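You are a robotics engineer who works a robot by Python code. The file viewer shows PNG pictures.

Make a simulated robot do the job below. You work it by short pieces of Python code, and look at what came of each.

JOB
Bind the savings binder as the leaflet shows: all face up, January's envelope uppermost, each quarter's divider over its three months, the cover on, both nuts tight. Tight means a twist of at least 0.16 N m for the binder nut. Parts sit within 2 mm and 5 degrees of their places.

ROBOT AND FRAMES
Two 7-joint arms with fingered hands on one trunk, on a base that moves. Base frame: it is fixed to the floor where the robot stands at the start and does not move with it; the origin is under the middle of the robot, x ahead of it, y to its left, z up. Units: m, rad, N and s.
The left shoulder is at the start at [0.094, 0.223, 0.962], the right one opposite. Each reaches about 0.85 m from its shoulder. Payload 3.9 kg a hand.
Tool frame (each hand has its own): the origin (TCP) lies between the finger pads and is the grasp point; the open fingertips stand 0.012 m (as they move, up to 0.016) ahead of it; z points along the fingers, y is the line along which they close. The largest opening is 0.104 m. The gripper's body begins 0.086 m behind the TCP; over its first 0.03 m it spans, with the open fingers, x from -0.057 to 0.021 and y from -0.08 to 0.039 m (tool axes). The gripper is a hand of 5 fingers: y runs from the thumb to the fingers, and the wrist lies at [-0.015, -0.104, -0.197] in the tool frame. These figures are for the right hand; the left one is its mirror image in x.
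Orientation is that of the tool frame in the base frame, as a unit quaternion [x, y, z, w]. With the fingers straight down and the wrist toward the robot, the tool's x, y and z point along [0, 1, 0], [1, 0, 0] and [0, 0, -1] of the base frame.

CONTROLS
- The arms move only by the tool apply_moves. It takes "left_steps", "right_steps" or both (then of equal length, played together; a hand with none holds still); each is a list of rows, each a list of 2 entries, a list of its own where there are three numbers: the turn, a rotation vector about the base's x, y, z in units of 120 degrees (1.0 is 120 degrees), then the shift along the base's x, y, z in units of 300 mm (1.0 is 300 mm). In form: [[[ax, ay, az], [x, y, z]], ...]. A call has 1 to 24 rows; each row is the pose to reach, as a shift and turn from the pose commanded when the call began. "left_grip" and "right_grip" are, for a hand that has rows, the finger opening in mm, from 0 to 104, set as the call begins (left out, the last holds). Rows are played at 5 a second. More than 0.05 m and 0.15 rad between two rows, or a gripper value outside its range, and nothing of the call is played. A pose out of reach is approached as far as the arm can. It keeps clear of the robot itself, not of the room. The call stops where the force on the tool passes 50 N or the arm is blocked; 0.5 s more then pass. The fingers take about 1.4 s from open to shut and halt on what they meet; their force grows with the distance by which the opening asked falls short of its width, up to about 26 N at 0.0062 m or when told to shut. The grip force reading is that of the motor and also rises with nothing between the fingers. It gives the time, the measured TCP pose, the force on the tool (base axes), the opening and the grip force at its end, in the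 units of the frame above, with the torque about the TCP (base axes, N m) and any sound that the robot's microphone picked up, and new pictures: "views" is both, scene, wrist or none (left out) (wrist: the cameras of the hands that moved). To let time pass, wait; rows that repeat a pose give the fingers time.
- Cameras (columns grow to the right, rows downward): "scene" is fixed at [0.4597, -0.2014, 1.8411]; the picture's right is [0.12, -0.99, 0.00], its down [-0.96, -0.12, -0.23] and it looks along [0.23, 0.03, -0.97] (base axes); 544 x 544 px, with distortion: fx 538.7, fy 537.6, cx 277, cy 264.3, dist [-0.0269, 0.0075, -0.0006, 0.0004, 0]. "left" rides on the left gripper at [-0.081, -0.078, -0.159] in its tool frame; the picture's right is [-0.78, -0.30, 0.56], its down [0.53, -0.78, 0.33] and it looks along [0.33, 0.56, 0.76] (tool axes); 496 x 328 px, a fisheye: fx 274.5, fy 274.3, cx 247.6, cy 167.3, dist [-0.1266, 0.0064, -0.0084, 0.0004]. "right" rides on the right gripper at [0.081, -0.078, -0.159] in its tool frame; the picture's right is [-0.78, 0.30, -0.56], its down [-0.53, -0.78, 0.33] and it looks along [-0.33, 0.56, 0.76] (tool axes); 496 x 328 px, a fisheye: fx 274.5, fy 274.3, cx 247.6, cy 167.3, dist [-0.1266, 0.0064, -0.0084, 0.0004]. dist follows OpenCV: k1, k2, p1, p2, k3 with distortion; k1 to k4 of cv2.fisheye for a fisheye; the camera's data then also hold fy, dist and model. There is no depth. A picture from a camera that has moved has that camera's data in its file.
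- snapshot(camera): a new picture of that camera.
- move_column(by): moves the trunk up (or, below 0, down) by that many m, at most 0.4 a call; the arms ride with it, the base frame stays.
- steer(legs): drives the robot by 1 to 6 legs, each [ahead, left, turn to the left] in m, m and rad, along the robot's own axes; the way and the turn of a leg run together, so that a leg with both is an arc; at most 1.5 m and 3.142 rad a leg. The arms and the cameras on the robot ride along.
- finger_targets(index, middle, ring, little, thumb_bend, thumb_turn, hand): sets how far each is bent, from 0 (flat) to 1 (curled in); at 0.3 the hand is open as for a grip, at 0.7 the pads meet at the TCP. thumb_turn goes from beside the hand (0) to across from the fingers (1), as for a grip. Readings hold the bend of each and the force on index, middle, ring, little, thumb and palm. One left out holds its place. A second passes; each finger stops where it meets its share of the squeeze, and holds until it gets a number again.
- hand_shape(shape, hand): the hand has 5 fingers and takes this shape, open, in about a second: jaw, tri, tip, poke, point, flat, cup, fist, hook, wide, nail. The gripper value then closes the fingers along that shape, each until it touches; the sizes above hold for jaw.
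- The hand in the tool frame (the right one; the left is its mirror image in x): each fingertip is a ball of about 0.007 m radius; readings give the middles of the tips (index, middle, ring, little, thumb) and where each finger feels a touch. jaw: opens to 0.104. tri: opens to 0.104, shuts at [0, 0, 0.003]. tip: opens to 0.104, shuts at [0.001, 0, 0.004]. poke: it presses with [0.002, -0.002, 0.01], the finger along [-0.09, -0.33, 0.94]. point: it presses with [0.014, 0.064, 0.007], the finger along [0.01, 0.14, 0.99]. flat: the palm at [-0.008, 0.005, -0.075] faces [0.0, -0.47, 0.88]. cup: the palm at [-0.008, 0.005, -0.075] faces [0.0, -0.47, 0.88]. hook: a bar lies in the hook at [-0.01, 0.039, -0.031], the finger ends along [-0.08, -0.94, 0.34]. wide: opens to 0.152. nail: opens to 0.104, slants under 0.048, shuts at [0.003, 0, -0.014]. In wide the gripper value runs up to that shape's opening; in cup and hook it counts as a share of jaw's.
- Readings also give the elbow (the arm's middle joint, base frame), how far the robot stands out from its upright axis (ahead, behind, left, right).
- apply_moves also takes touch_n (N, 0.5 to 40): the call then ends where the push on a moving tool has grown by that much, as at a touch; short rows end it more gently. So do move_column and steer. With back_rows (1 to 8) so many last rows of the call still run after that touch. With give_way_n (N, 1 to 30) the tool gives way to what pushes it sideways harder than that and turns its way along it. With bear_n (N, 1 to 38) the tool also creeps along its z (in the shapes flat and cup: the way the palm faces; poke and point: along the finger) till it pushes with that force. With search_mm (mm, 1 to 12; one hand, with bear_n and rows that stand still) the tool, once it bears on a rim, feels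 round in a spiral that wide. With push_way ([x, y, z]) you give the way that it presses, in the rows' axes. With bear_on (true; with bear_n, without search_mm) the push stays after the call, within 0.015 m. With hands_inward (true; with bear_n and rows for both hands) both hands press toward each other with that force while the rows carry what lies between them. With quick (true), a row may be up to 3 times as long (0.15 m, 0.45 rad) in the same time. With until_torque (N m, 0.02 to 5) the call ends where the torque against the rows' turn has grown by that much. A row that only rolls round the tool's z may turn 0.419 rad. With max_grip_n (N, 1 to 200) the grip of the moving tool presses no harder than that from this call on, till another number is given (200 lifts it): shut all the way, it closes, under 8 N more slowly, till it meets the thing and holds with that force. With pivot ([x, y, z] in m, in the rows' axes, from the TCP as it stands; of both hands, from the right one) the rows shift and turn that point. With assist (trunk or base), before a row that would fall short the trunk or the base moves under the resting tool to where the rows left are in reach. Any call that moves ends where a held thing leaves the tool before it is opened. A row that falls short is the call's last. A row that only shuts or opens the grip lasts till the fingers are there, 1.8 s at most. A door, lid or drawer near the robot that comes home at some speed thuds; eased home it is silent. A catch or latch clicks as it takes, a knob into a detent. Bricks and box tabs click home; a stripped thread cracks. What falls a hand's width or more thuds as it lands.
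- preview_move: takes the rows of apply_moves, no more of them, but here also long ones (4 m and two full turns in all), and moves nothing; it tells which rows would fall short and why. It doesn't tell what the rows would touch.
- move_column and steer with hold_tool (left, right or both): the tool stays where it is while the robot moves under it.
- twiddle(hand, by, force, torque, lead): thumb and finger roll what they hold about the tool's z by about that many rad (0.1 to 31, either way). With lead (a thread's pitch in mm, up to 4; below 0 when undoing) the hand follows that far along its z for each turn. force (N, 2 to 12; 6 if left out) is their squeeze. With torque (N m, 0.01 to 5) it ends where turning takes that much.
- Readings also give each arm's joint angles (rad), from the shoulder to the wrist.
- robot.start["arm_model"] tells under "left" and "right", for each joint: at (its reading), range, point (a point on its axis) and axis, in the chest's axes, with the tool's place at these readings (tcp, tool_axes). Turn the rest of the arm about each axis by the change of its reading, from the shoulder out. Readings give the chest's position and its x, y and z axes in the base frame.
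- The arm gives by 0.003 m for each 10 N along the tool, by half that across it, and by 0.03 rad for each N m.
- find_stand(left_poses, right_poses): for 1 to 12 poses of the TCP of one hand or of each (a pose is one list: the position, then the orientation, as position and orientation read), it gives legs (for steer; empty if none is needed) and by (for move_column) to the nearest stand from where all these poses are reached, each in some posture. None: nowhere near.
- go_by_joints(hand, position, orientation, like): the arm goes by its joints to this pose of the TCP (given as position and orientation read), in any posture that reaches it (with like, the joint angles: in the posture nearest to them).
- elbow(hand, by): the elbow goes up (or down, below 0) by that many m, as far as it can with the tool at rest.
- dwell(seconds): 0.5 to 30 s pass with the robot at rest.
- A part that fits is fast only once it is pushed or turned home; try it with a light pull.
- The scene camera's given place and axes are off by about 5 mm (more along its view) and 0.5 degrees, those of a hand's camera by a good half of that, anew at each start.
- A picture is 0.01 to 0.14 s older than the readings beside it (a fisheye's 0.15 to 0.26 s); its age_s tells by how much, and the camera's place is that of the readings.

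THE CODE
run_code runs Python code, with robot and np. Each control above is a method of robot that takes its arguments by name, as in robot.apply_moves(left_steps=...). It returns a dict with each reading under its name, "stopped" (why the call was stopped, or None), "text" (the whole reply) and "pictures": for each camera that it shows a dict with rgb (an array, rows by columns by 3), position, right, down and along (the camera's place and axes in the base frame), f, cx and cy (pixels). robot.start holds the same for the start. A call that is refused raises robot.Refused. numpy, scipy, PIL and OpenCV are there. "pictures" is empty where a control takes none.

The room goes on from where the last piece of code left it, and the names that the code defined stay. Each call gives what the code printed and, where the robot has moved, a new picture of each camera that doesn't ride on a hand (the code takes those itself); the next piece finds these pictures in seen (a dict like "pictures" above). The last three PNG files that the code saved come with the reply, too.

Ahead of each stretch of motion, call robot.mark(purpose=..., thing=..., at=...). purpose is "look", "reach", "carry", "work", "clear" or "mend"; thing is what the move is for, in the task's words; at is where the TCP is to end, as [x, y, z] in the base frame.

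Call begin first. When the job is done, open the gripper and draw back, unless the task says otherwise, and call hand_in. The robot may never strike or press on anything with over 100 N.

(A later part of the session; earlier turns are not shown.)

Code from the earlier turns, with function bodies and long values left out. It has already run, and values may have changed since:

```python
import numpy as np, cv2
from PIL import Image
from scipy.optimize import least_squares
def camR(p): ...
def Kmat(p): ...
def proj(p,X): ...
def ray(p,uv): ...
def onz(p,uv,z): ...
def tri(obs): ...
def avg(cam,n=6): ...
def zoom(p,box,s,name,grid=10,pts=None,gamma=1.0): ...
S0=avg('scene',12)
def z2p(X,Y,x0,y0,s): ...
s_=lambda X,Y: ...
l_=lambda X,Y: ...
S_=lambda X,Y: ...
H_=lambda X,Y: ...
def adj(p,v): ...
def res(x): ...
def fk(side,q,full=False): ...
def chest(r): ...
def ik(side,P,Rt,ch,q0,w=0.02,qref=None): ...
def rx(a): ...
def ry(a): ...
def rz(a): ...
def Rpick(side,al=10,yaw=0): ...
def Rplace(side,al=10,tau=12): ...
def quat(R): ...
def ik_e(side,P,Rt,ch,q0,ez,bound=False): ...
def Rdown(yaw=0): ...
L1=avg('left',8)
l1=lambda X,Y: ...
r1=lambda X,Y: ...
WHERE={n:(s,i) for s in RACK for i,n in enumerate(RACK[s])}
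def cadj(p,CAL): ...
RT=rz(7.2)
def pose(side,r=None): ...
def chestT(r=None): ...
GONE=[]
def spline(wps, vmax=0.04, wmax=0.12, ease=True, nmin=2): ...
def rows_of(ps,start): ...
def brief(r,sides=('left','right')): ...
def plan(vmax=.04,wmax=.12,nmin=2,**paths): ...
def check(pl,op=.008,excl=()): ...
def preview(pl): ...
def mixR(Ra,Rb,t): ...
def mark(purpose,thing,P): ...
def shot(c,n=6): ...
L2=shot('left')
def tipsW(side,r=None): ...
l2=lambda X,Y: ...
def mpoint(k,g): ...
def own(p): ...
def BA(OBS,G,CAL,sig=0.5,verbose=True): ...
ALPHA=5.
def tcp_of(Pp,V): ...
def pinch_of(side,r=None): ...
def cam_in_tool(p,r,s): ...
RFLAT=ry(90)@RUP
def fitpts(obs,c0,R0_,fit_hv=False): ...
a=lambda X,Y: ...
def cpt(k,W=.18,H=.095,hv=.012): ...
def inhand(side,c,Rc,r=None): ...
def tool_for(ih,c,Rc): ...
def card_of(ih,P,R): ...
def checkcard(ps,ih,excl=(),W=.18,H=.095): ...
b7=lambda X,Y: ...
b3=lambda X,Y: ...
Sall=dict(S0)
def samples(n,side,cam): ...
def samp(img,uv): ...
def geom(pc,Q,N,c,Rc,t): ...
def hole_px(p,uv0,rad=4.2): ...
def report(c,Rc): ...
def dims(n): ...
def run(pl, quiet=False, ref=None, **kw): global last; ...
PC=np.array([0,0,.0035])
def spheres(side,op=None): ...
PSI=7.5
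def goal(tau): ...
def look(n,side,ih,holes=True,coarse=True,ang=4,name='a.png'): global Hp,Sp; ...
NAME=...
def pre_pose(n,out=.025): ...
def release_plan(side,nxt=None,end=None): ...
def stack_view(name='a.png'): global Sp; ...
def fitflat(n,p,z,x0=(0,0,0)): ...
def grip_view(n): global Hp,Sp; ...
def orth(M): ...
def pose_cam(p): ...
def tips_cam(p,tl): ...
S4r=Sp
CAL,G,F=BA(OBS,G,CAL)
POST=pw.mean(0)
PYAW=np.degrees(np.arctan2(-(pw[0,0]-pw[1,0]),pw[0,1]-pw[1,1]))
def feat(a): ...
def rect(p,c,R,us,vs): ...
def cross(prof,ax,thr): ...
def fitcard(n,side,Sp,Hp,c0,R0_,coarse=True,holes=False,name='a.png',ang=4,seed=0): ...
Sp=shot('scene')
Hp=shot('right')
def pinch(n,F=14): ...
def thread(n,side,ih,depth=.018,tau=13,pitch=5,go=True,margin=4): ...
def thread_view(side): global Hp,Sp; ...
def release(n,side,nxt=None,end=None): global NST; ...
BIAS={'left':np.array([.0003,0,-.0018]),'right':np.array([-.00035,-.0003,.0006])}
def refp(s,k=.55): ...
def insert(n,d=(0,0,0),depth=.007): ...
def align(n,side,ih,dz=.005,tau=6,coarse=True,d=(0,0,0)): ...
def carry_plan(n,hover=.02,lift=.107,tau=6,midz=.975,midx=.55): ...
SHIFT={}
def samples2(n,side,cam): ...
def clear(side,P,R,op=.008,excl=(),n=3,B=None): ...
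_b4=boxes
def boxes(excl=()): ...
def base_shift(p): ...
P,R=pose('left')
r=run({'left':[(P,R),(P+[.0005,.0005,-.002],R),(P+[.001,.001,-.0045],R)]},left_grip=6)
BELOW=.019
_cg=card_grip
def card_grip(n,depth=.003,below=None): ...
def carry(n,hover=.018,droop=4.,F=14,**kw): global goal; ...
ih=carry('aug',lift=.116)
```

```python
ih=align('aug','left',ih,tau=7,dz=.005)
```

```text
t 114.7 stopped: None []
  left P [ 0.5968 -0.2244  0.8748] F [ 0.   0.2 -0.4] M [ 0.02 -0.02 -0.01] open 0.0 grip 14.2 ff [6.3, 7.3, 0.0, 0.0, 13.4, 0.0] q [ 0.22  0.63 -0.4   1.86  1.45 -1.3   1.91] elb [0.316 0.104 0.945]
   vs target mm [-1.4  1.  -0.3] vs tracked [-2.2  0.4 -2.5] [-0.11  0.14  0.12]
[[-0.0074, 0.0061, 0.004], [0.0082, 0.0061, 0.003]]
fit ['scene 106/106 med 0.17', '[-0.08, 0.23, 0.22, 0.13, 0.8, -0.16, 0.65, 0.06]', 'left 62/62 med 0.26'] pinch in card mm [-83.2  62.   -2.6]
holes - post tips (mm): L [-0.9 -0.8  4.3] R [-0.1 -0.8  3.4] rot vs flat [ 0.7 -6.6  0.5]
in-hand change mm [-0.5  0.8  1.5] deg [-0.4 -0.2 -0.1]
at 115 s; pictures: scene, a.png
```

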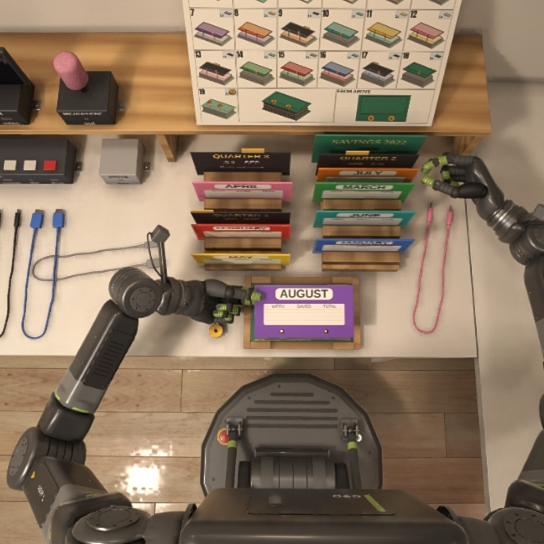

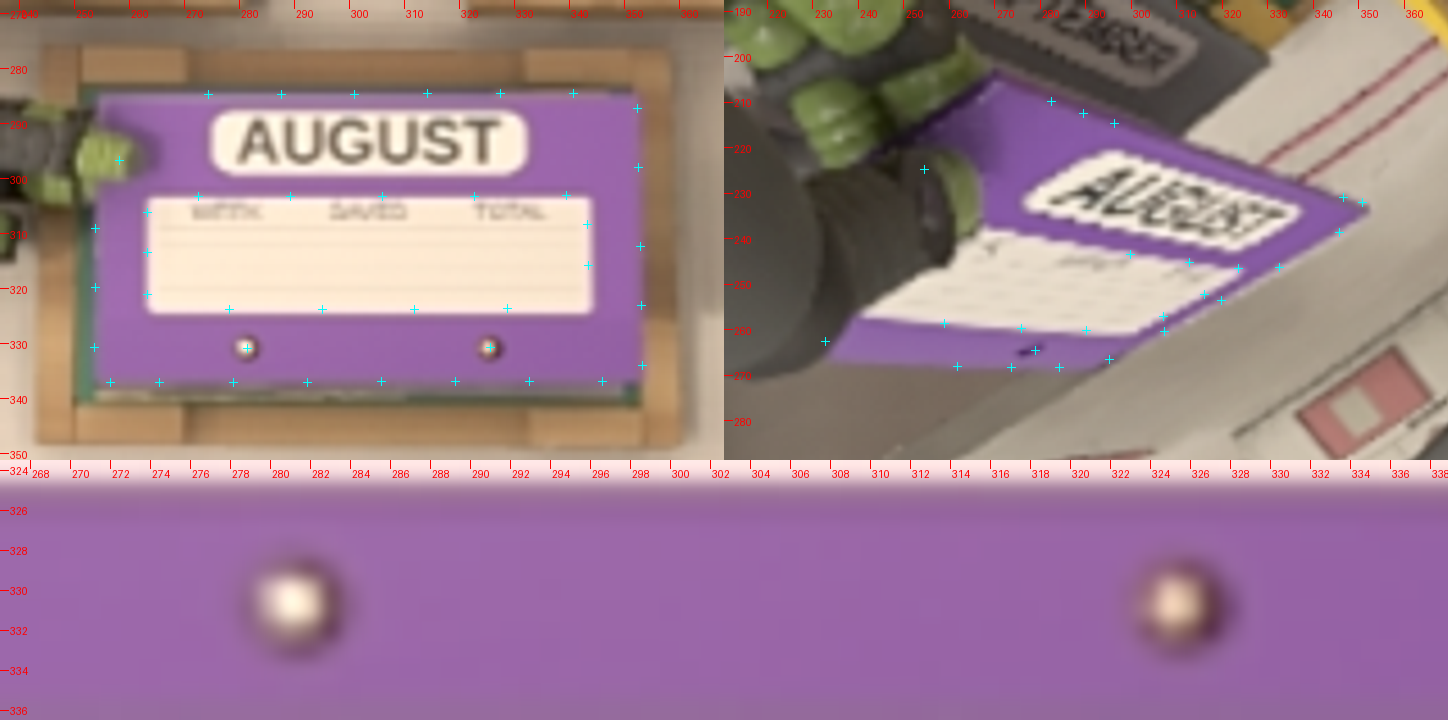

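```python
POST=POST+[0,-.0003,0]
thread('aug','left',ih)
```

```text
left 5 rows; min clearance (np.float64(3.4), 'tray', 7, 2) end [(np.float64(4.2), 'tray', 7), (np.float64(6.4), 'stack', 6), (np.float64(12.3), 'nutA', 19)]
depth 0.018
t 116.0 stopped: None []
  left P [ 0.5981 -0.2255  0.8673] F [ 0.6  1.4 -0.2] M [-0.01  0.   -0.01] open 0.0 grip 13.9 ff [7.6, 5.8, 0.0, 0.0, 13.8, 0.0] q [ 0.22  0.64 -0.42  1.9   1.34 -1.26  1.88] elb [0.311 0.106 0.949]
   vs target mm [0.9 0.1 1. ] vs tracked [-1.3  0.6 -1.6] [-0.37  0.06 -0.04]
[[-0.0096, 0.0063, 0.0046], [0.0082, 0.0061, 0.003]]
at 116 s; pictures: scene, a.png
```

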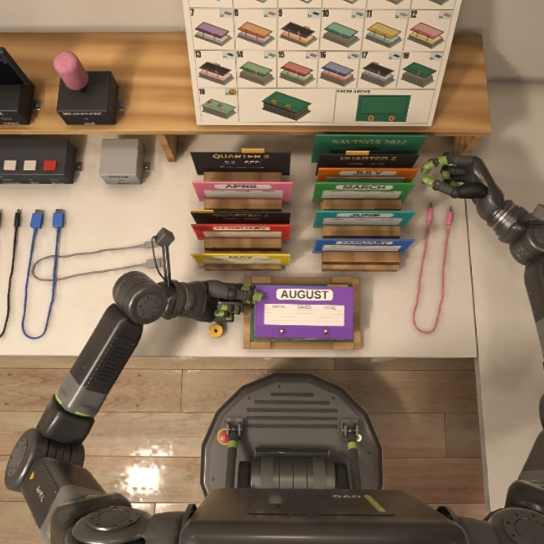

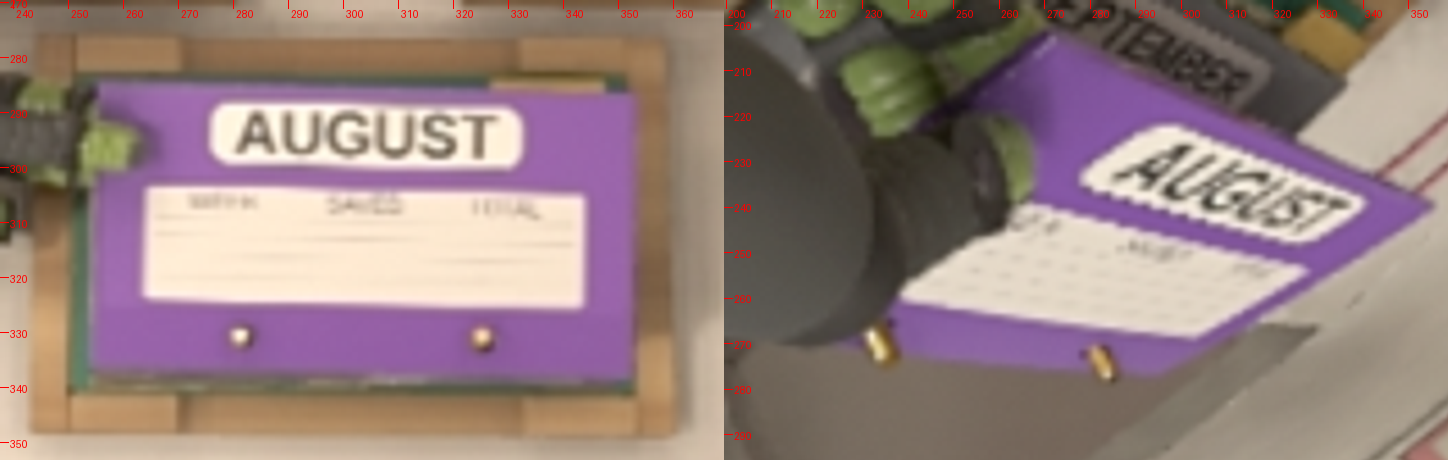

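```python
def line_pts(X,z,y0,y1,n=14): return np.array([(X,y,z) for y in np.linspace(y0,y1,n)])@RT.T
Lp=np.r_[line_pts(.889,.957,-.45,.08,28),line_pts(.889,.939,-.45,.08,28)]
i1=zoom(L2,(0,40,400,210),3.6,None,pts=proj(cadj(L2,CAL),Lp),grid=20)
i2=zoom(L1,(230,120,430,270),3.6,None,pts=proj(cadj(L1,CAL),Lp),grid=20)
i3=zoom(S0,(140,105,240,180),7.2,None,pts=proj(cadj(S0,CAL),Lp))
Image.fromarray(np.vstack([np.array(i1),np.hstack([np.array(i2),np.array(i3)])])).save('b.png')
```

```text
at 116 s; pictures: b.png
```

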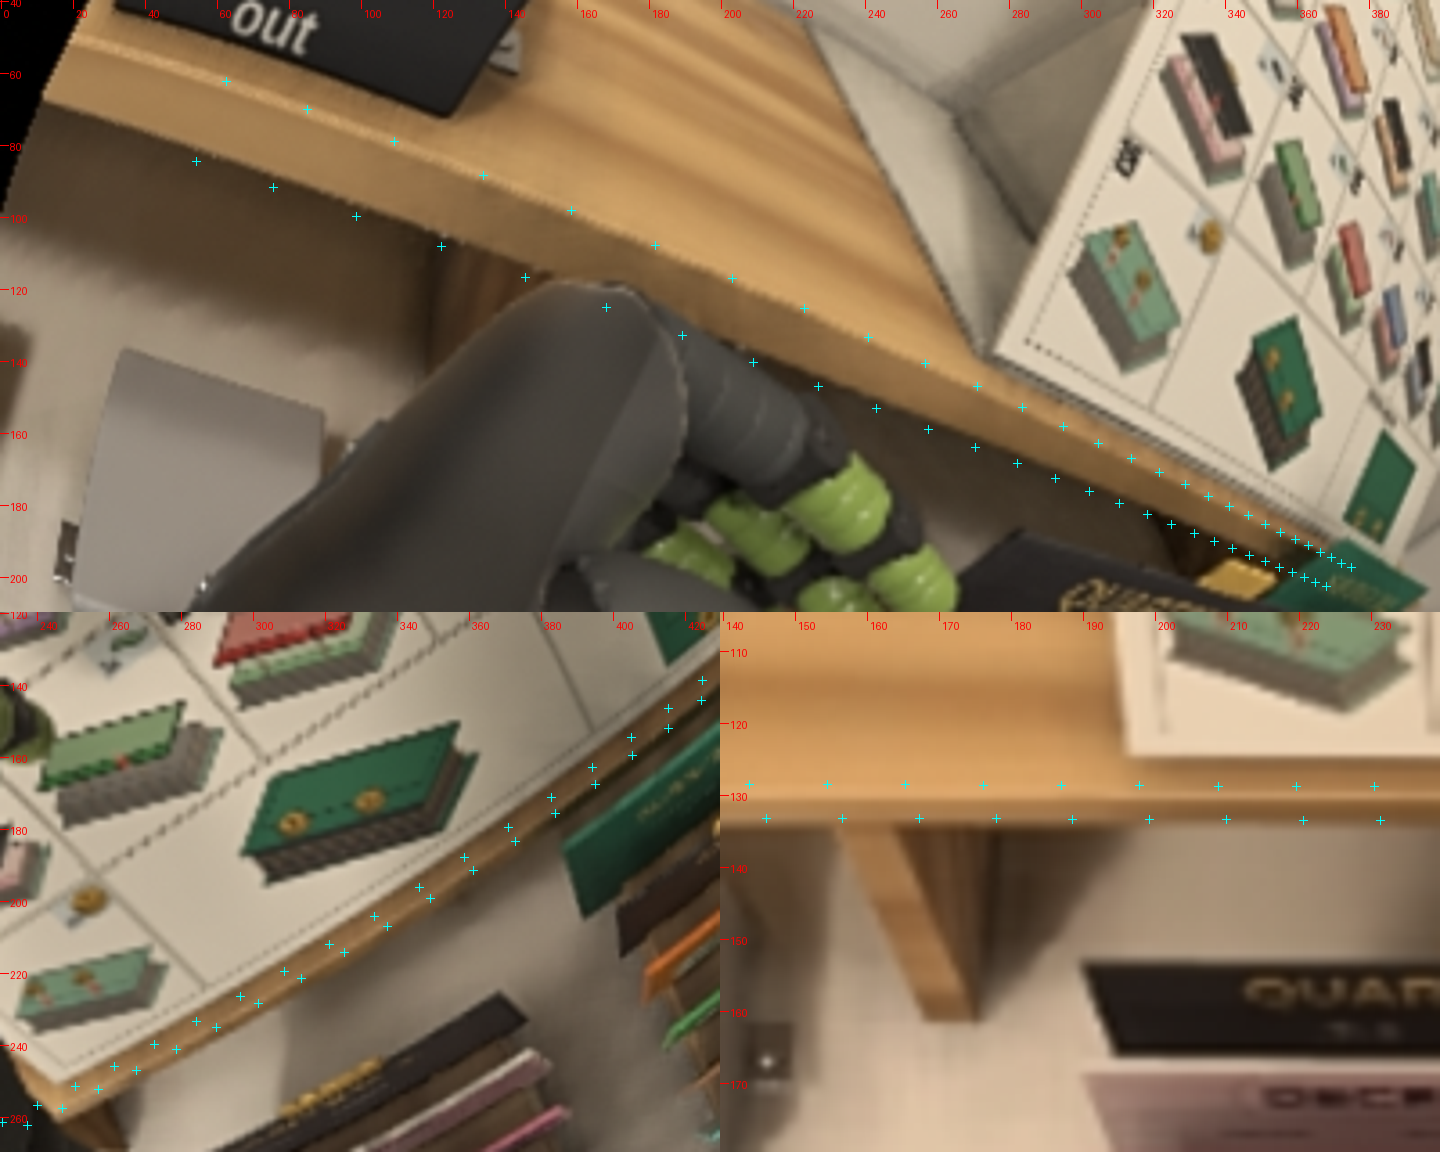

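```python
_b5=boxes
def boxes(excl=()):
    B=_b5(excl);B['shelf']=((.886,-.65,.942),(1.1,.9,.957));B['leaf']=((.892,-.54,.957),(1.1,-.11,.975));return B
XPSI={'q3':6.,'q2':6.}
def grip_pose(n,depth=.007,d=(0,0,0)):
    s=WHERE[n][0];R=Rpick(s,ALPHA)@rx(-PSI-XPSI.get(n,0));gp=card_grip(n,depth)+d;return gp-R@PC,R
def pre_pose(n,out=.025):
    sg=1 if WHERE[n][0]=='left' else -1;P,R=grip_pose(n);return P+[0,sg*out,0],R
def insert(n,d=(0,0,0),depth=.007):
    s=WHERE[n][0];Pt,Rt=grip_pose(n,depth,d)
    off=pose_cam(Hp)[0]-pose(s)[0] if Hp['cam']==s else np.zeros(3)
    mark('reach',NAME[n],Pt);Pt=Pt-.5*off;sg=1 if s=='left' else -1
    r=run(plan(vmax=.009,**{s:[(Pt+[0,sg*.014,0],Rt),(Pt,Rt)]}),ref=refp(s,.6));print(r[s+'_fingertips'][:2]);return r
BIAS['left']=np.array([-.0008,0,-.002])
print(clear('left',*grip_pose('q3'),n=4))
release('aug','left','q3');grip_view('jul')
```

```text
[(np.float64(2.3), 'q3', 20), (np.float64(6.2), 'shelf', 7), (np.float64(15.1), 'apr', 21), (np.float64(15.4), 'supL', 7)]
left 17 rows; min clearance (np.float64(5.0), 'tray', 7, 0) end [(np.float64(6.2), 'shelf', 7), (np.float64(9.0), 'supL', 7), (np.float64(11.2), 'q3', 20)]
every row is in reach
t 120.7 stopped: None []
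  left P [ 0.8421 -0.0838  0.9392] F [-0.6  1.   0.1] M [-0.02  0.03  0.  ] open 0.0071 grip 0.1 ff [0.0, 0.0, 0.0, 0.1, 0.0, 0.0] q [ 0.48  0.35  0.04  1.16  1.74 -0.86  0.08] elb [0.395 0.032 0.936]
   vs target mm [ 1.8 -1.8  1. ] vs tracked [ 0.5 -1.2 -0.6] [ 0.06  0.05 -0.5 ]
[[-0.0089, 0.0111, 0.0042], [0.0088, 0.01, 0.0041], [0.025, -0.0072, -0.0551], [0.0362, -0.0091, -0.0621], [-0.0003, -0.0111, 0.0026]]
cam in tool [ 0.0843 -0.0789 -0.1596]
box 395 137
at 121 s; pictures: scene, a.png, b.png
```

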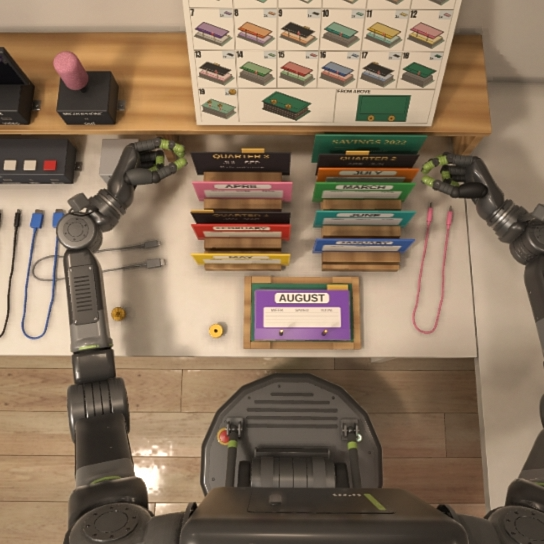

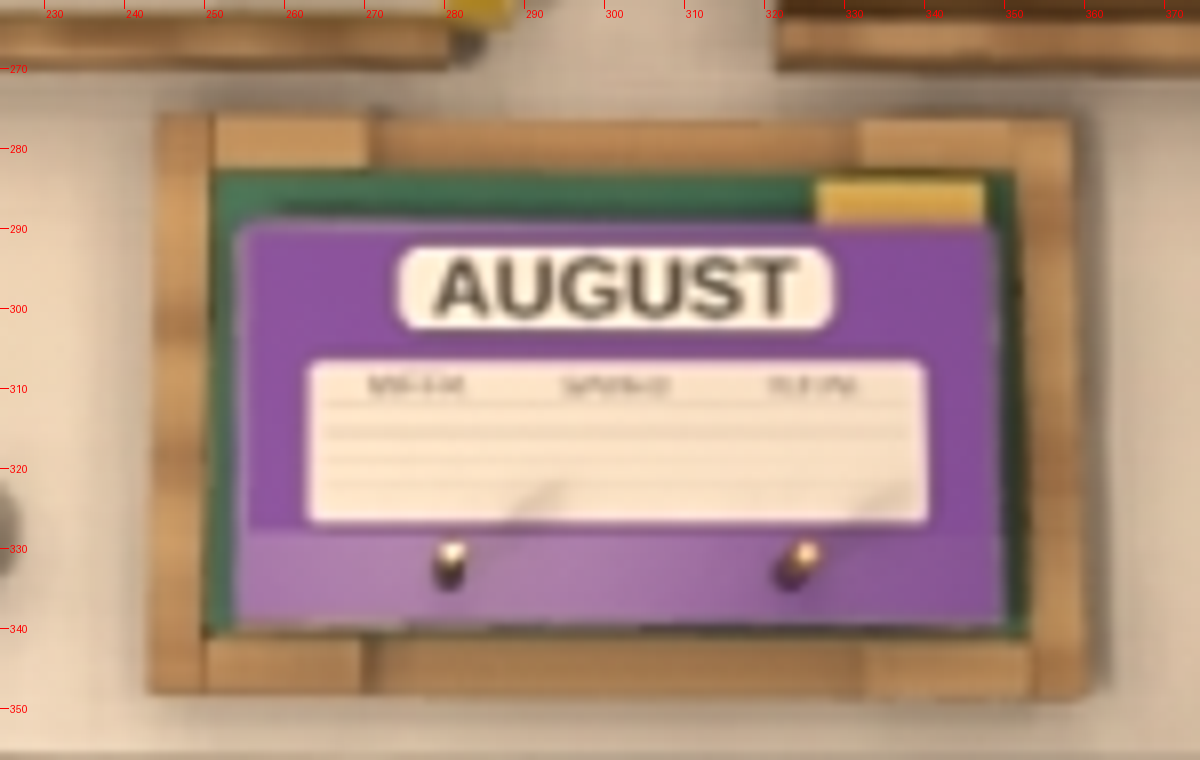

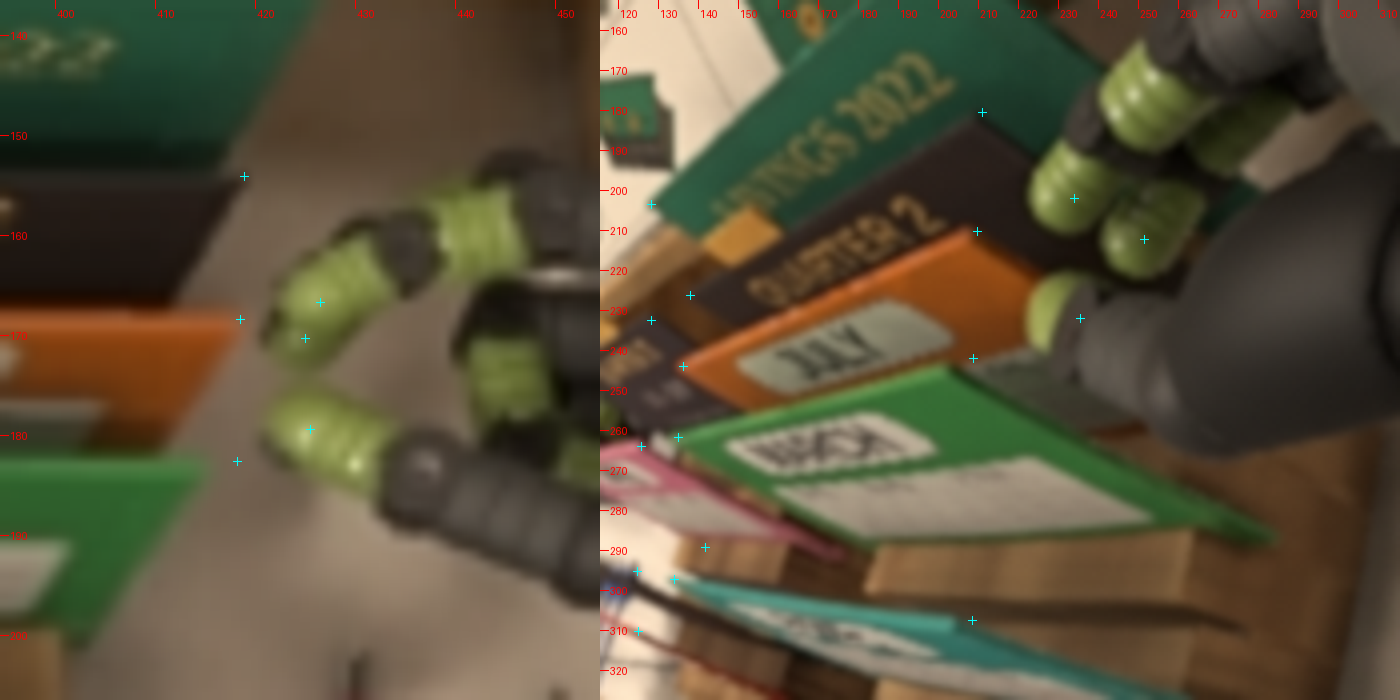

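```python
insert('jul',d=(-.0012,0,0),depth=.007);pinch('jul',14);grip_view('jul')
```

```text
t 121.8 stopped: None []
  right P [ 0.8167 -0.5082  0.9282] F [-0.7 -0.5  0.7] M [ 0.    0.01 -0.01] open 0.0064 grip 0.0 ff [0.1, 0.7, 0.0, 0.0, 0.1, 0.1] q [ 0.56  0.65 -0.56  1.17  2.44 -0.64 -0.19] elb [ 0.391 -0.721  0.984]
   vs target mm [ 0.4  1.4 -0.5] vs tracked [-0.6  1.4 -0.8] [ 0.01  0.05 -0.18]
[[0.0094, 0.0098, 0.004], [-0.0078, 0.0101, 0.0025]]
t 122.9 stopped: None []
  right P [ 0.8167 -0.508   0.9284] F [0. 0. 0.] M [-0.01  0.01  0.01] open 0.0003 grip 14.6 ff [7.4, 6.2, 0.0, 0.0, 13.7, 0.1] q [ 0.56  0.65 -0.56  1.17  2.44 -0.64 -0.19] elb [ 0.391 -0.721  0.984]
   vs target mm [-0.1  0.2  0.2] vs tracked [-0.7  1.6 -0.6] [ 0.06 -0.02 -0.12]
[[0.0097, 0.0048, 0.0038], [-0.0093, 0.006, 0.0042], [-0.0249, -0.0071, -0.0608], [-0.0367, -0.0064, -0.0662], [-0.0001, -0.0064, 0.0027]] [[0.009, 0.0023, 0.0043], [-0.0089, 0.0028, 0.0037], None, None, [0.0006, -0.0007, 0.0023]] [0.7, 0.7, 0.99, 1.0, 0.7, 1.0]
cam in tool [ 0.0834 -0.0778 -0.1586]
box 380 137
at 123 s; pictures: scene, b.png
```

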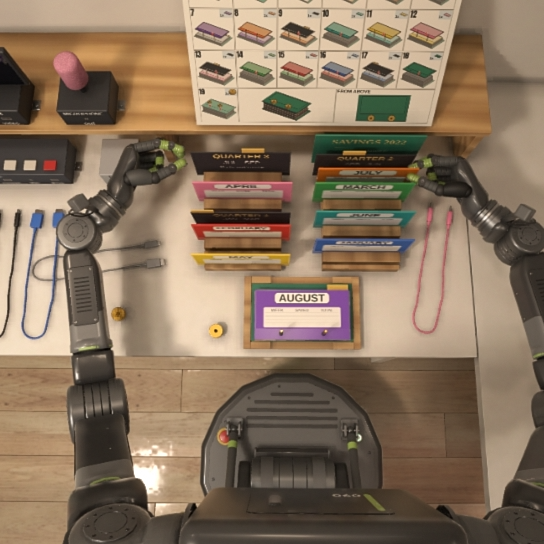

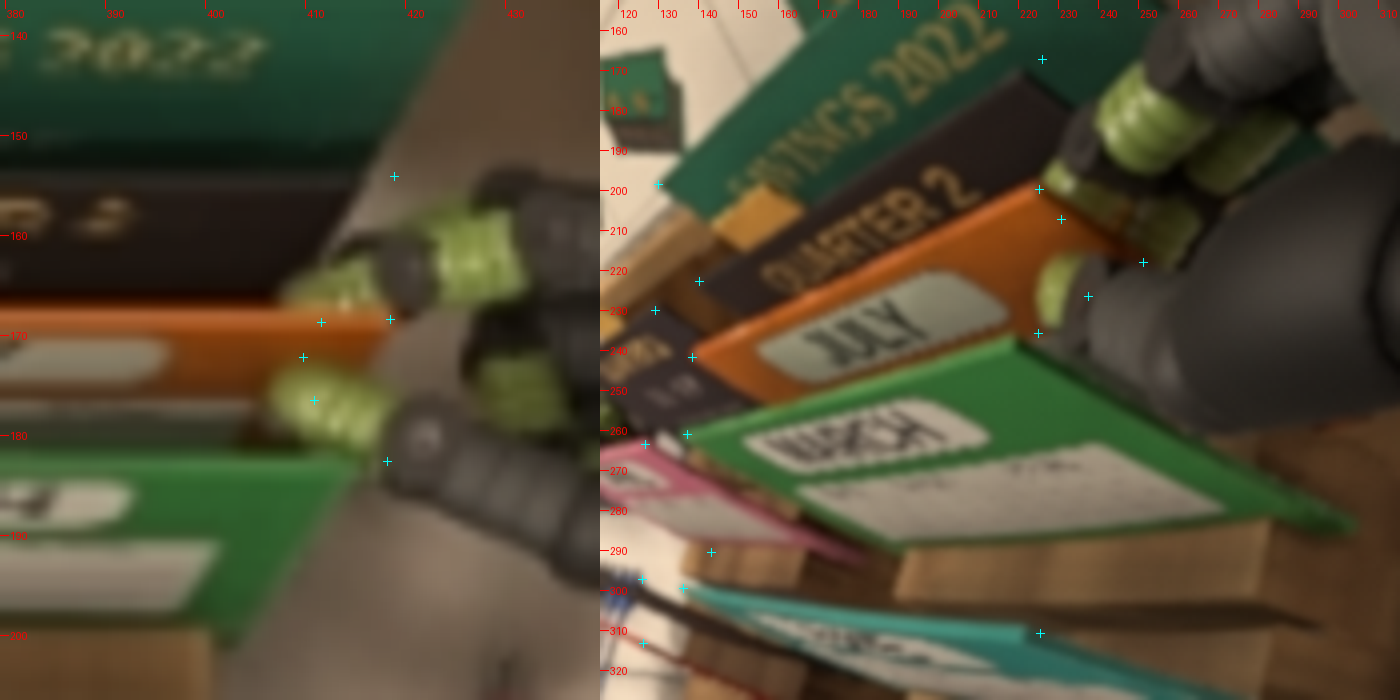

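```python
ih=carry('jul',lift=.11,droop=5)
```

```text
right 18 rows; min clearance (np.float64(-2.6), 'q2', 6, 0) end [(np.float64(25.4), 'stack', 7), (np.float64(25.9), 'tray', 7), (np.float64(35.6), 'table', 7)]
card clearance [(21, 'mar'), (21, 'mar'), (21, 'mar'), (22, 'mar'), (26, 'mar'), (32, 'mar'), (43, 'jun'), (46, 'jun'), (56, 'jan'), (59, 'jan'), (72, 'jan'), (83, 'jan'), (86, 'jan'), (78, 'jan'), (72, 'may'), (57, 'posts'), (41, 'posts'), (22, 'posts')]
t 127.1 stopped: None []
  right P [ 0.5969 -0.3964  0.8905] F [-0.4  0.7 -1. ] M [0.   0.02 0.  ] open 0.0003 grip 13.8 ff [6.5, 6.8, 0.1, 0.0, 13.2, 0.0] q [ 1.07  1.03 -1.58  1.88  2.02 -0.66  1.81] elb [ 0.397 -0.801  1.11 ]
   vs target mm [-1.3 -2.8  0.4] vs tracked [-2.  -1.1 -0.2] [0.07 0.04 0.08]
[[0.0082, 0.0054, 0.0034], [-0.0093, 0.006, 0.0042]]
fit ['scene 106/106 med 0.29', '[0.06, 0.41, 0.09, 0.5, 0.51, 0.2, 0.23, 0.59]', 'right 62/62 med 0.61'] pinch in card mm [80.  63.4 -3. ]
holes - post tips (mm): L [-4.4 -4.8 23.3] R [-2.7 -4.8 22.2] rot vs flat [ 0.9 -7.6  1.1]
in-hand change mm [-1.8 -3.6 -1.8] deg [ 0.6 -0.9 -1.8]
at 127 s; pictures: scene, a.png
```

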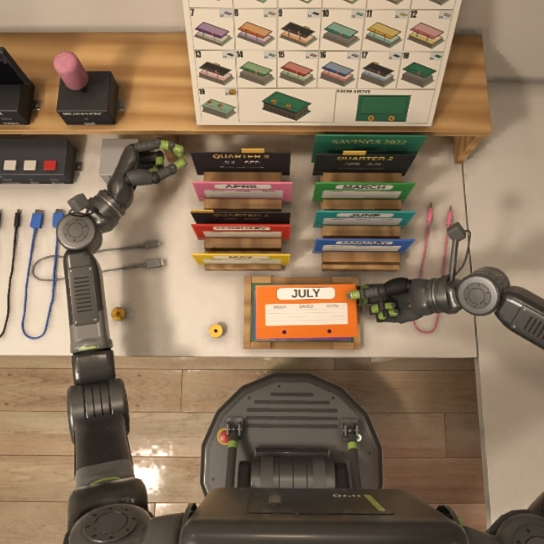

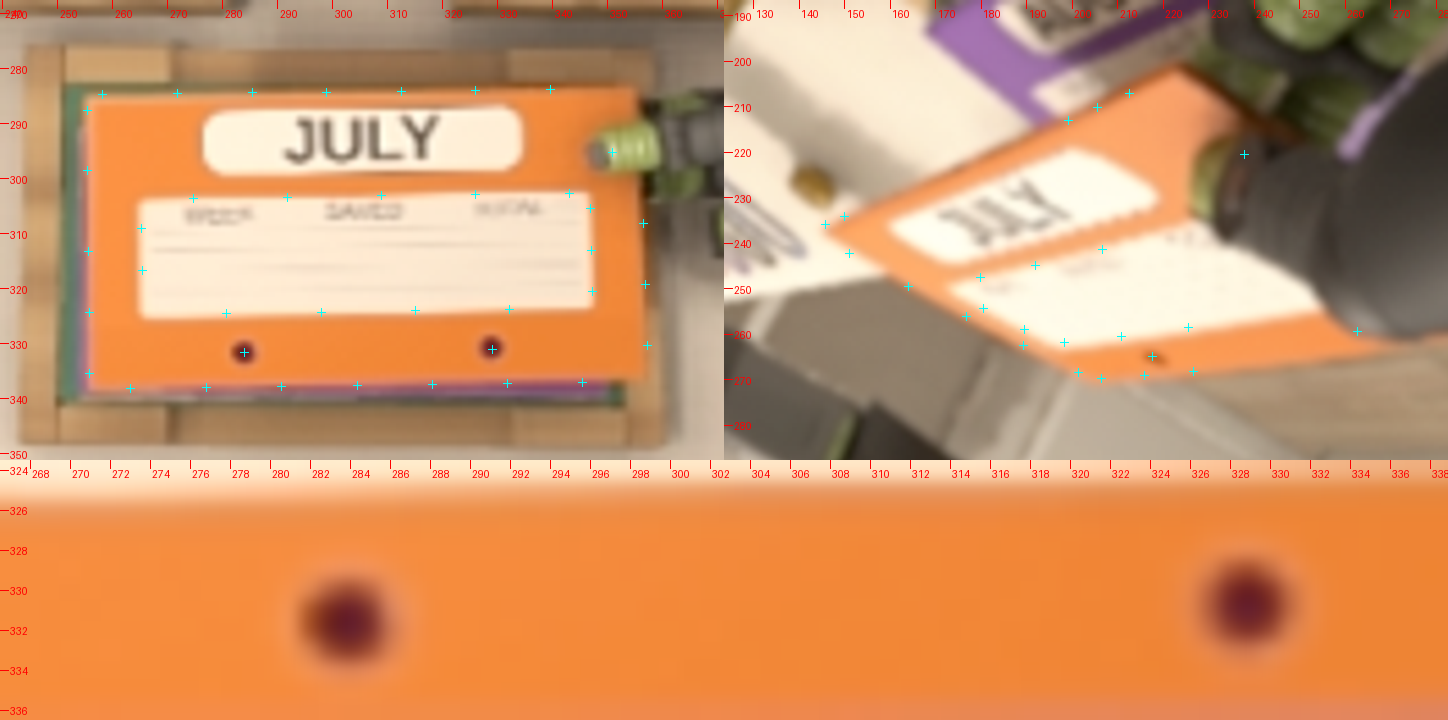

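```python
ih=align('jul','right',ih,tau=8,dz=.006)
```

```text
t 128.0 stopped: None []
  right P [ 0.6    -0.3932  0.8753] F [ 0.3  0.1 -0.5] M [-0.02  0.   -0.03] open 0.0003 grip 13.8 ff [6.6, 6.8, 0.0, 0.0, 13.2, 0.1] q [ 1.06  1.01 -1.6   1.87  1.97 -0.61  1.84] elb [ 0.402 -0.798  1.106]
   vs target mm [ 1.2 -0.3 -0. ] vs tracked [ 0.1 -1.   0.2] [-0.16 -0.29 -0.  ]
[[0.0082, 0.0054, 0.0034], [-0.0093, 0.006, 0.0042]]
fit ['scene 106/106 med 0.26', '[0.1, 0.15, 0.12, 0.31, 0.42, 0.32, 0.31, 0.39]', 'right 62/62 med 0.49'] pinch in card mm [80.5 63.8 -2.5]
holes - post tips (mm): L [ 0.1 -0.2  3.6] R [ 0.5 -0.2  4.4] rot vs flat [-0.6 -7.9  0.3]
in-hand change mm [-1.2  1.2  0.2] deg [-0.3 -0.4  0.4]
at 128 s; pictures: scene, a.png
```

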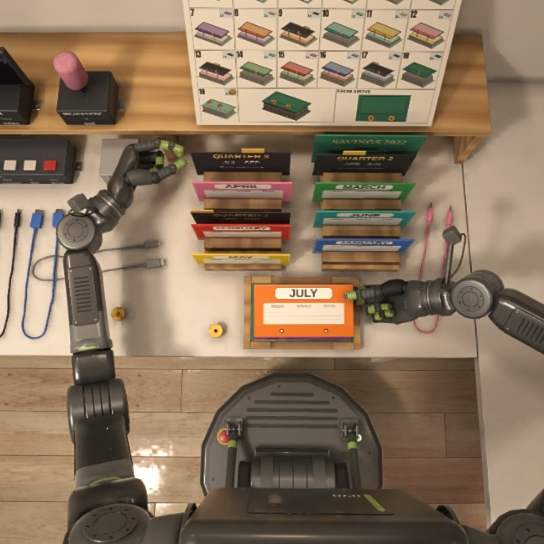

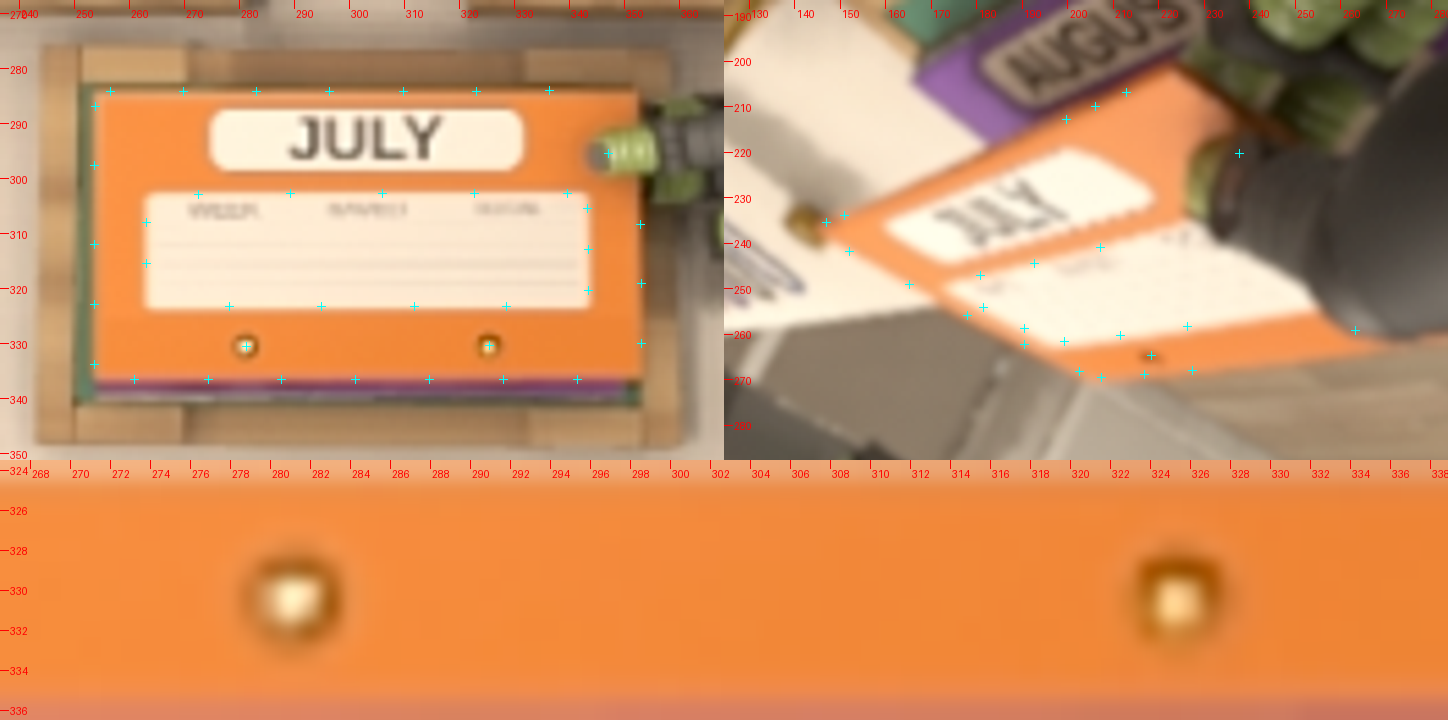

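```python
thread('jul','right',ih)
```

```text
right 5 rows; min clearance (np.float64(4.8), 'stack', 6, 3) end [(np.float64(4.8), 'stack', 6), (np.float64(6.2), 'tray', 7), (np.float64(14.9), 'table', 7)]
depth 0.017
t 129.5 stopped: None []
  right P [ 0.5984 -0.39    0.8669] F [ 0.4  0.6 -1. ] M [-0.04 -0.03 -0.01] open 0.0003 grip 14.0 ff [6.7, 7.0, 0.1, 0.1, 13.4, 0.0] q [ 1.1   1.01 -1.67  1.93  1.75 -0.54  1.99] elb [ 0.406 -0.798  1.112]
   vs target mm [-0.2  2.2  0.4] vs tracked [-0.1  1.2  0.7] [ 0.19 -0.04 -0.26]
[[0.0082, 0.0054, 0.0034], [-0.0093, 0.006, 0.0042]]
at 130 s; pictures: scene, a.png
```

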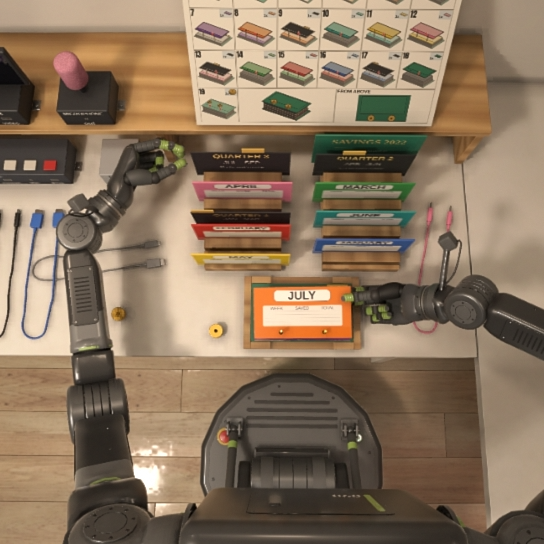

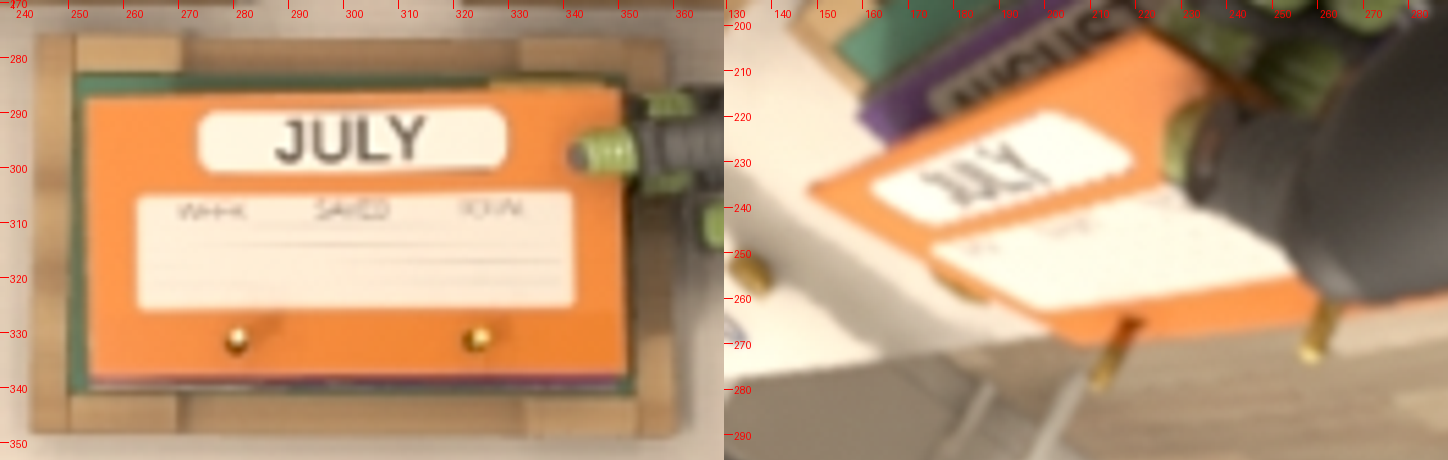

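```python
def card_shift(n,p):
    s,i=WHERE[n];a=RT.T@mpoint(n+'_tl',G);b=RT.T@mpoint(n+'_tr',G);m=(a+b)/2
    U,Z=np.meshgrid(np.linspace(-.06,.06,90),np.linspace(-.024,-.003,8));X=m+np.c_[0*U.ravel()-.00125,U.ravel(),Z.ravel()]
    pc=cadj(S0,CAL);ref=samp(S0['rgb'].astype(float),proj(pc,X@RT.T));img=p['rgb'].astype(float);best=[]
    nz=lambda v:(v-v.mean(0))/np.sqrt(((v-v.mean(0))**2).sum())
    for dx in np.arange(-.005,.0051,.0005):
        for dy in np.arange(-.022,.0221,.0005):best.append(((nz(ref)*nz(samp(img,proj(pc,(X+[dx,dy,0])@RT.T)))).sum(),dx,dy))
    return max(best)
def update_shifts(p,names=None):
    for n in names or WHERE:
        if n in GONE:continue
        q,dx,dy=card_shift(n,p);SHIFT[n]=np.array([dx*.5,dy,0]);print(n,'q %.2f lean %.1f slide %.1f'%(q,dx*1000,dy*1000),end='; ')
    print()
update_shifts(shot('scene'))
release('jul','right','jun');grip_view('q3')
```

```text
may q 0.92 lean -2.5 slide 0.0; feb q 0.67 lean 0.5 slide -1.0; q1 q 0.54 lean -2.5 slide -0.5; apr q 0.84 lean 1.0 slide -3.5; q3 q 0.70 lean 1.0 slide 0.0; jan q 0.82 lean -0.0 slide 4.0; jun q 0.85 lean -0.0 slide 3.5; mar q 0.96 lean -0.0 slide 6.0; q2 q 0.97 lean -0.0 slide 5.5; cov q 0.99 lean -0.0 slide 0.0; 
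right 17 rows; min clearance (np.float64(4.5), 'stack', 6, 0) end [(np.float64(9.2), 'jun', 20), (np.float64(27.7), 'mar', 6), (np.float64(30.8), 'jan', 21)]
every row is in reach
t 134.3 stopped: None []
  right P [ 0.7449 -0.5312  0.906 ] F [-0.9 -0.3 -0.6] M [ 0.04  0.   -0.01] open 0.0046 grip 0.1 ff [0.0, 0.0, 0.0, 0.0, 0.0, 0.1] q [ 0.29  0.76 -0.44  1.38  2.51 -0.62 -0.27] elb [ 0.319 -0.749  0.973]
   vs target mm [-0.2  0.2 -0.5] vs tracked [-0.3  1.4  0.2] [ 0.03 -0.    0.03]
[[0.0079, 0.0111, 0.004], [-0.0082, 0.0108, 0.0042], [-0.0251, -0.0069, -0.0552], [-0.0357, -0.0079, -0.0625], [-0.0004, -0.011, 0.0038]]
cam in tool [-0.0806 -0.0781 -0.1593]
box 151 120
at 134 s; pictures: scene, a.png, b.png
```

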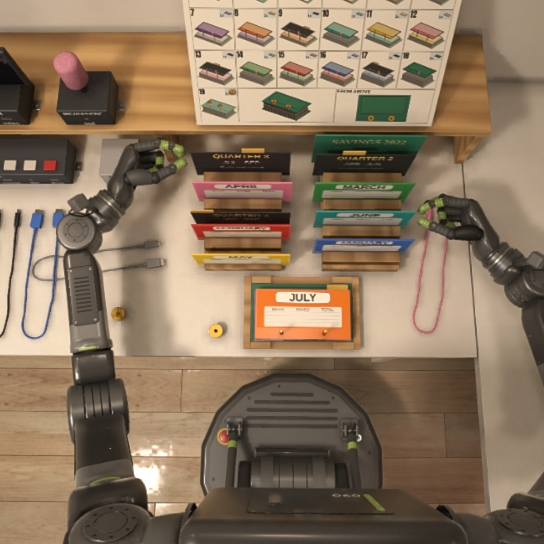

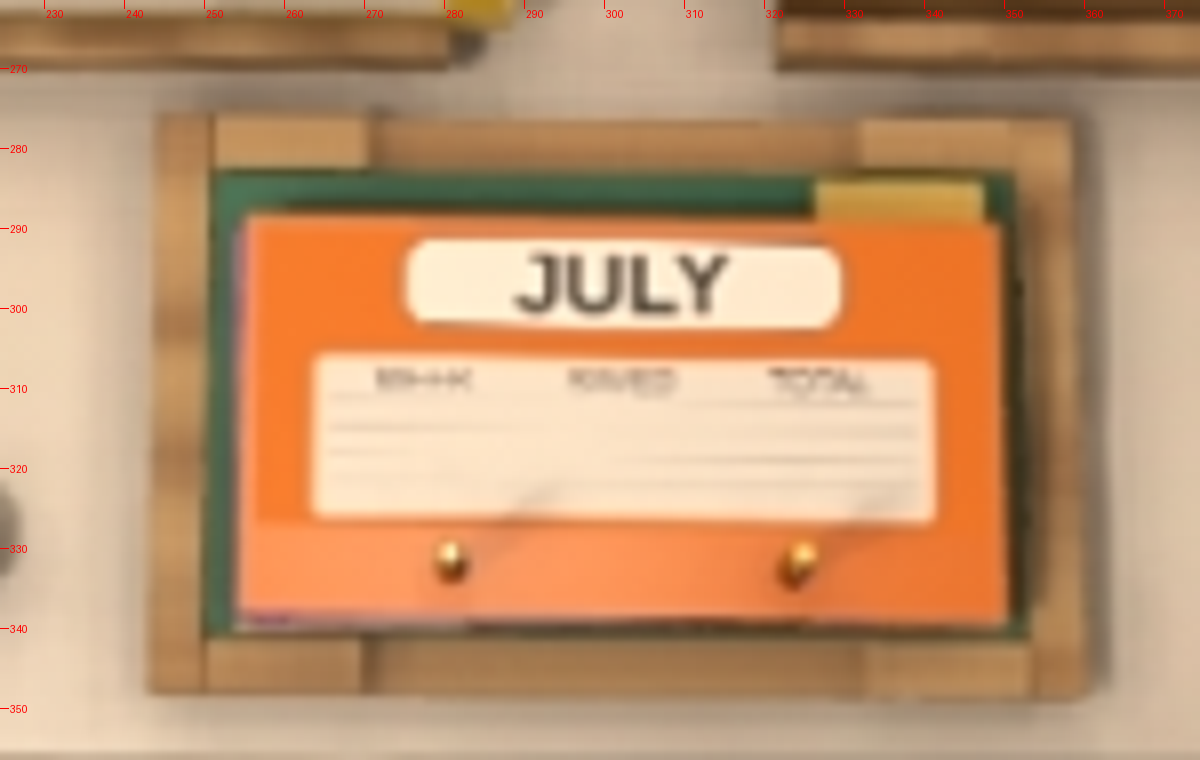

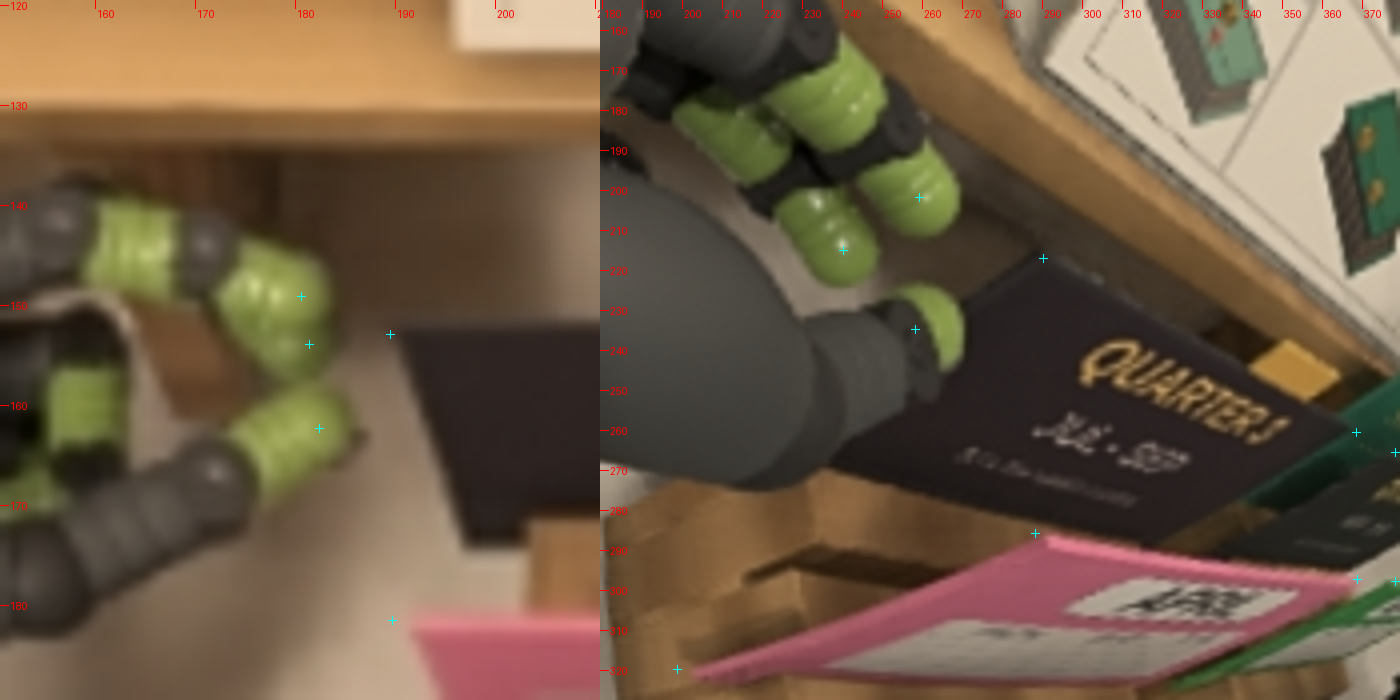

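```python
def flat_check(n,p,z):
    Q,N,K=samples2(n,'left','scene');m_=K==0 if (K==0).any() else K==1;Q,N=Q[m_],N[m_];W,H,hv,t=dims(n);pc=cadj(p,CAL);img=p['rgb'].astype(float)
    un=lambda x:(np.array([POST[0]+x[0],POST[1]+x[1],z]),rz(PYAW+x[2])@RFLAT); x=np.zeros(4)
    for rg in(2.5,2.2,2.2):
        uv,nn,tg,_=geom(pc,Q,N,*un(x),0);s=np.arange(-rg,rg+.01,.1)
        pr=np.mean([samp(img,uv[:,None]+s[None,:,None]*nn[:,None]+k*tg[:,None]) for k in(-1.5,-.5,.5,1.5)],0).sum(2)
        fr=np.clip((pr-pr[:,:4].mean(1,keepdims=True))/(pr[:,-4:].mean(1,keepdims=True)-pr[:,:4].mean(1,keepdims=True)+1e-6),0,1);m=uv+(rg+.05-fr.sum(1)*.1)[:,None]*nn
        x=least_squares(lambda x:(((geom(pc,Q,N,*un(x),0)[0]-m)*nn).sum(1)-x[3])/.2,x,loss='soft_l1',x_scale=[.001,.001,1,.3]).x
    ctr=un(x)[0]+un(x)[1]@[0,H/2-hv,0]-un(np.zeros(4))[0]-un(np.zeros(4))[1]@[0,H/2-hv,0]
    print(n,'centre off mm',(ctr[:2]*1000).round(1),'yaw %.2f bloom %.2f'%(x[2],x[3]))
POST=POST+[0,.0002,0]
flat_check('jul',Sp,.8115+7*.0026);flat_check('nov',S4r,.8115+2*.0026)
insert('q3',d=(-.001,0,0),depth=.008);pinch('q3',14);grip_view('q3')
```

```text
jul centre off mm [ 0.6 -1.1] yaw -0.59 bloom 0.33
nov centre off mm [0.2 1.6] yaw 0.88 bloom 0.23
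t 135.4 stopped: None []
  left P [ 0.8412 -0.1096  0.9382] F [ 0.7 -0.1  0.1] M [ 0.02 -0.    0.02] open 0.0071 grip 0.0 ff [0.0, 0.1, 0.0, 0.1, 0.0, 0.0] q [ 0.46  0.32  0.    1.21  1.69 -0.81  0.12] elb [0.392 0.017 0.931]
   vs target mm [ 1.1 -1.5 -0.3] vs tracked [ 0.6 -1.6 -2.3] [ 0.15  0.49 -0.34]
[[-0.0089, 0.0111, 0.0042], [0.0088, 0.01, 0.0041]]
t 136.8 stopped: None []
  left P [ 0.8409 -0.1101  0.9384] F [-0.6 -0.2  0.3] M [ 0.01 -0.01 -0.04] open 0.0 grip 13.7 ff [6.8, 6.5, 0.0, 0.0, 13.3, 0.0] q [ 0.46  0.32  0.    1.21  1.69 -0.81  0.12] elb [0.392 0.017 0.931]
   vs target mm [-0.3 -0.5  0.2] vs tracked [ 0.4 -2.1 -2.1] [ 0.15  0.49 -0.34]
[[-0.0091, 0.0053, 0.0043], [0.0088, 0.0062, 0.0027], [0.0249, -0.0061, -0.0611], [0.0354, -0.0075, -0.0672], [-0.0006, -0.0057, 0.0033]] [[-0.0086, 0.0014, 0.0033], [0.009, 0.0017, 0.0027], None, None, [-0.0002, -0.0009, 0.0045]] [0.7, 0.7, 0.99, 1.0, 0.7, 1.0]
cam in tool [-0.0805 -0.0784 -0.1606]
box 166 121
at 137 s; pictures: scene, b.png
```

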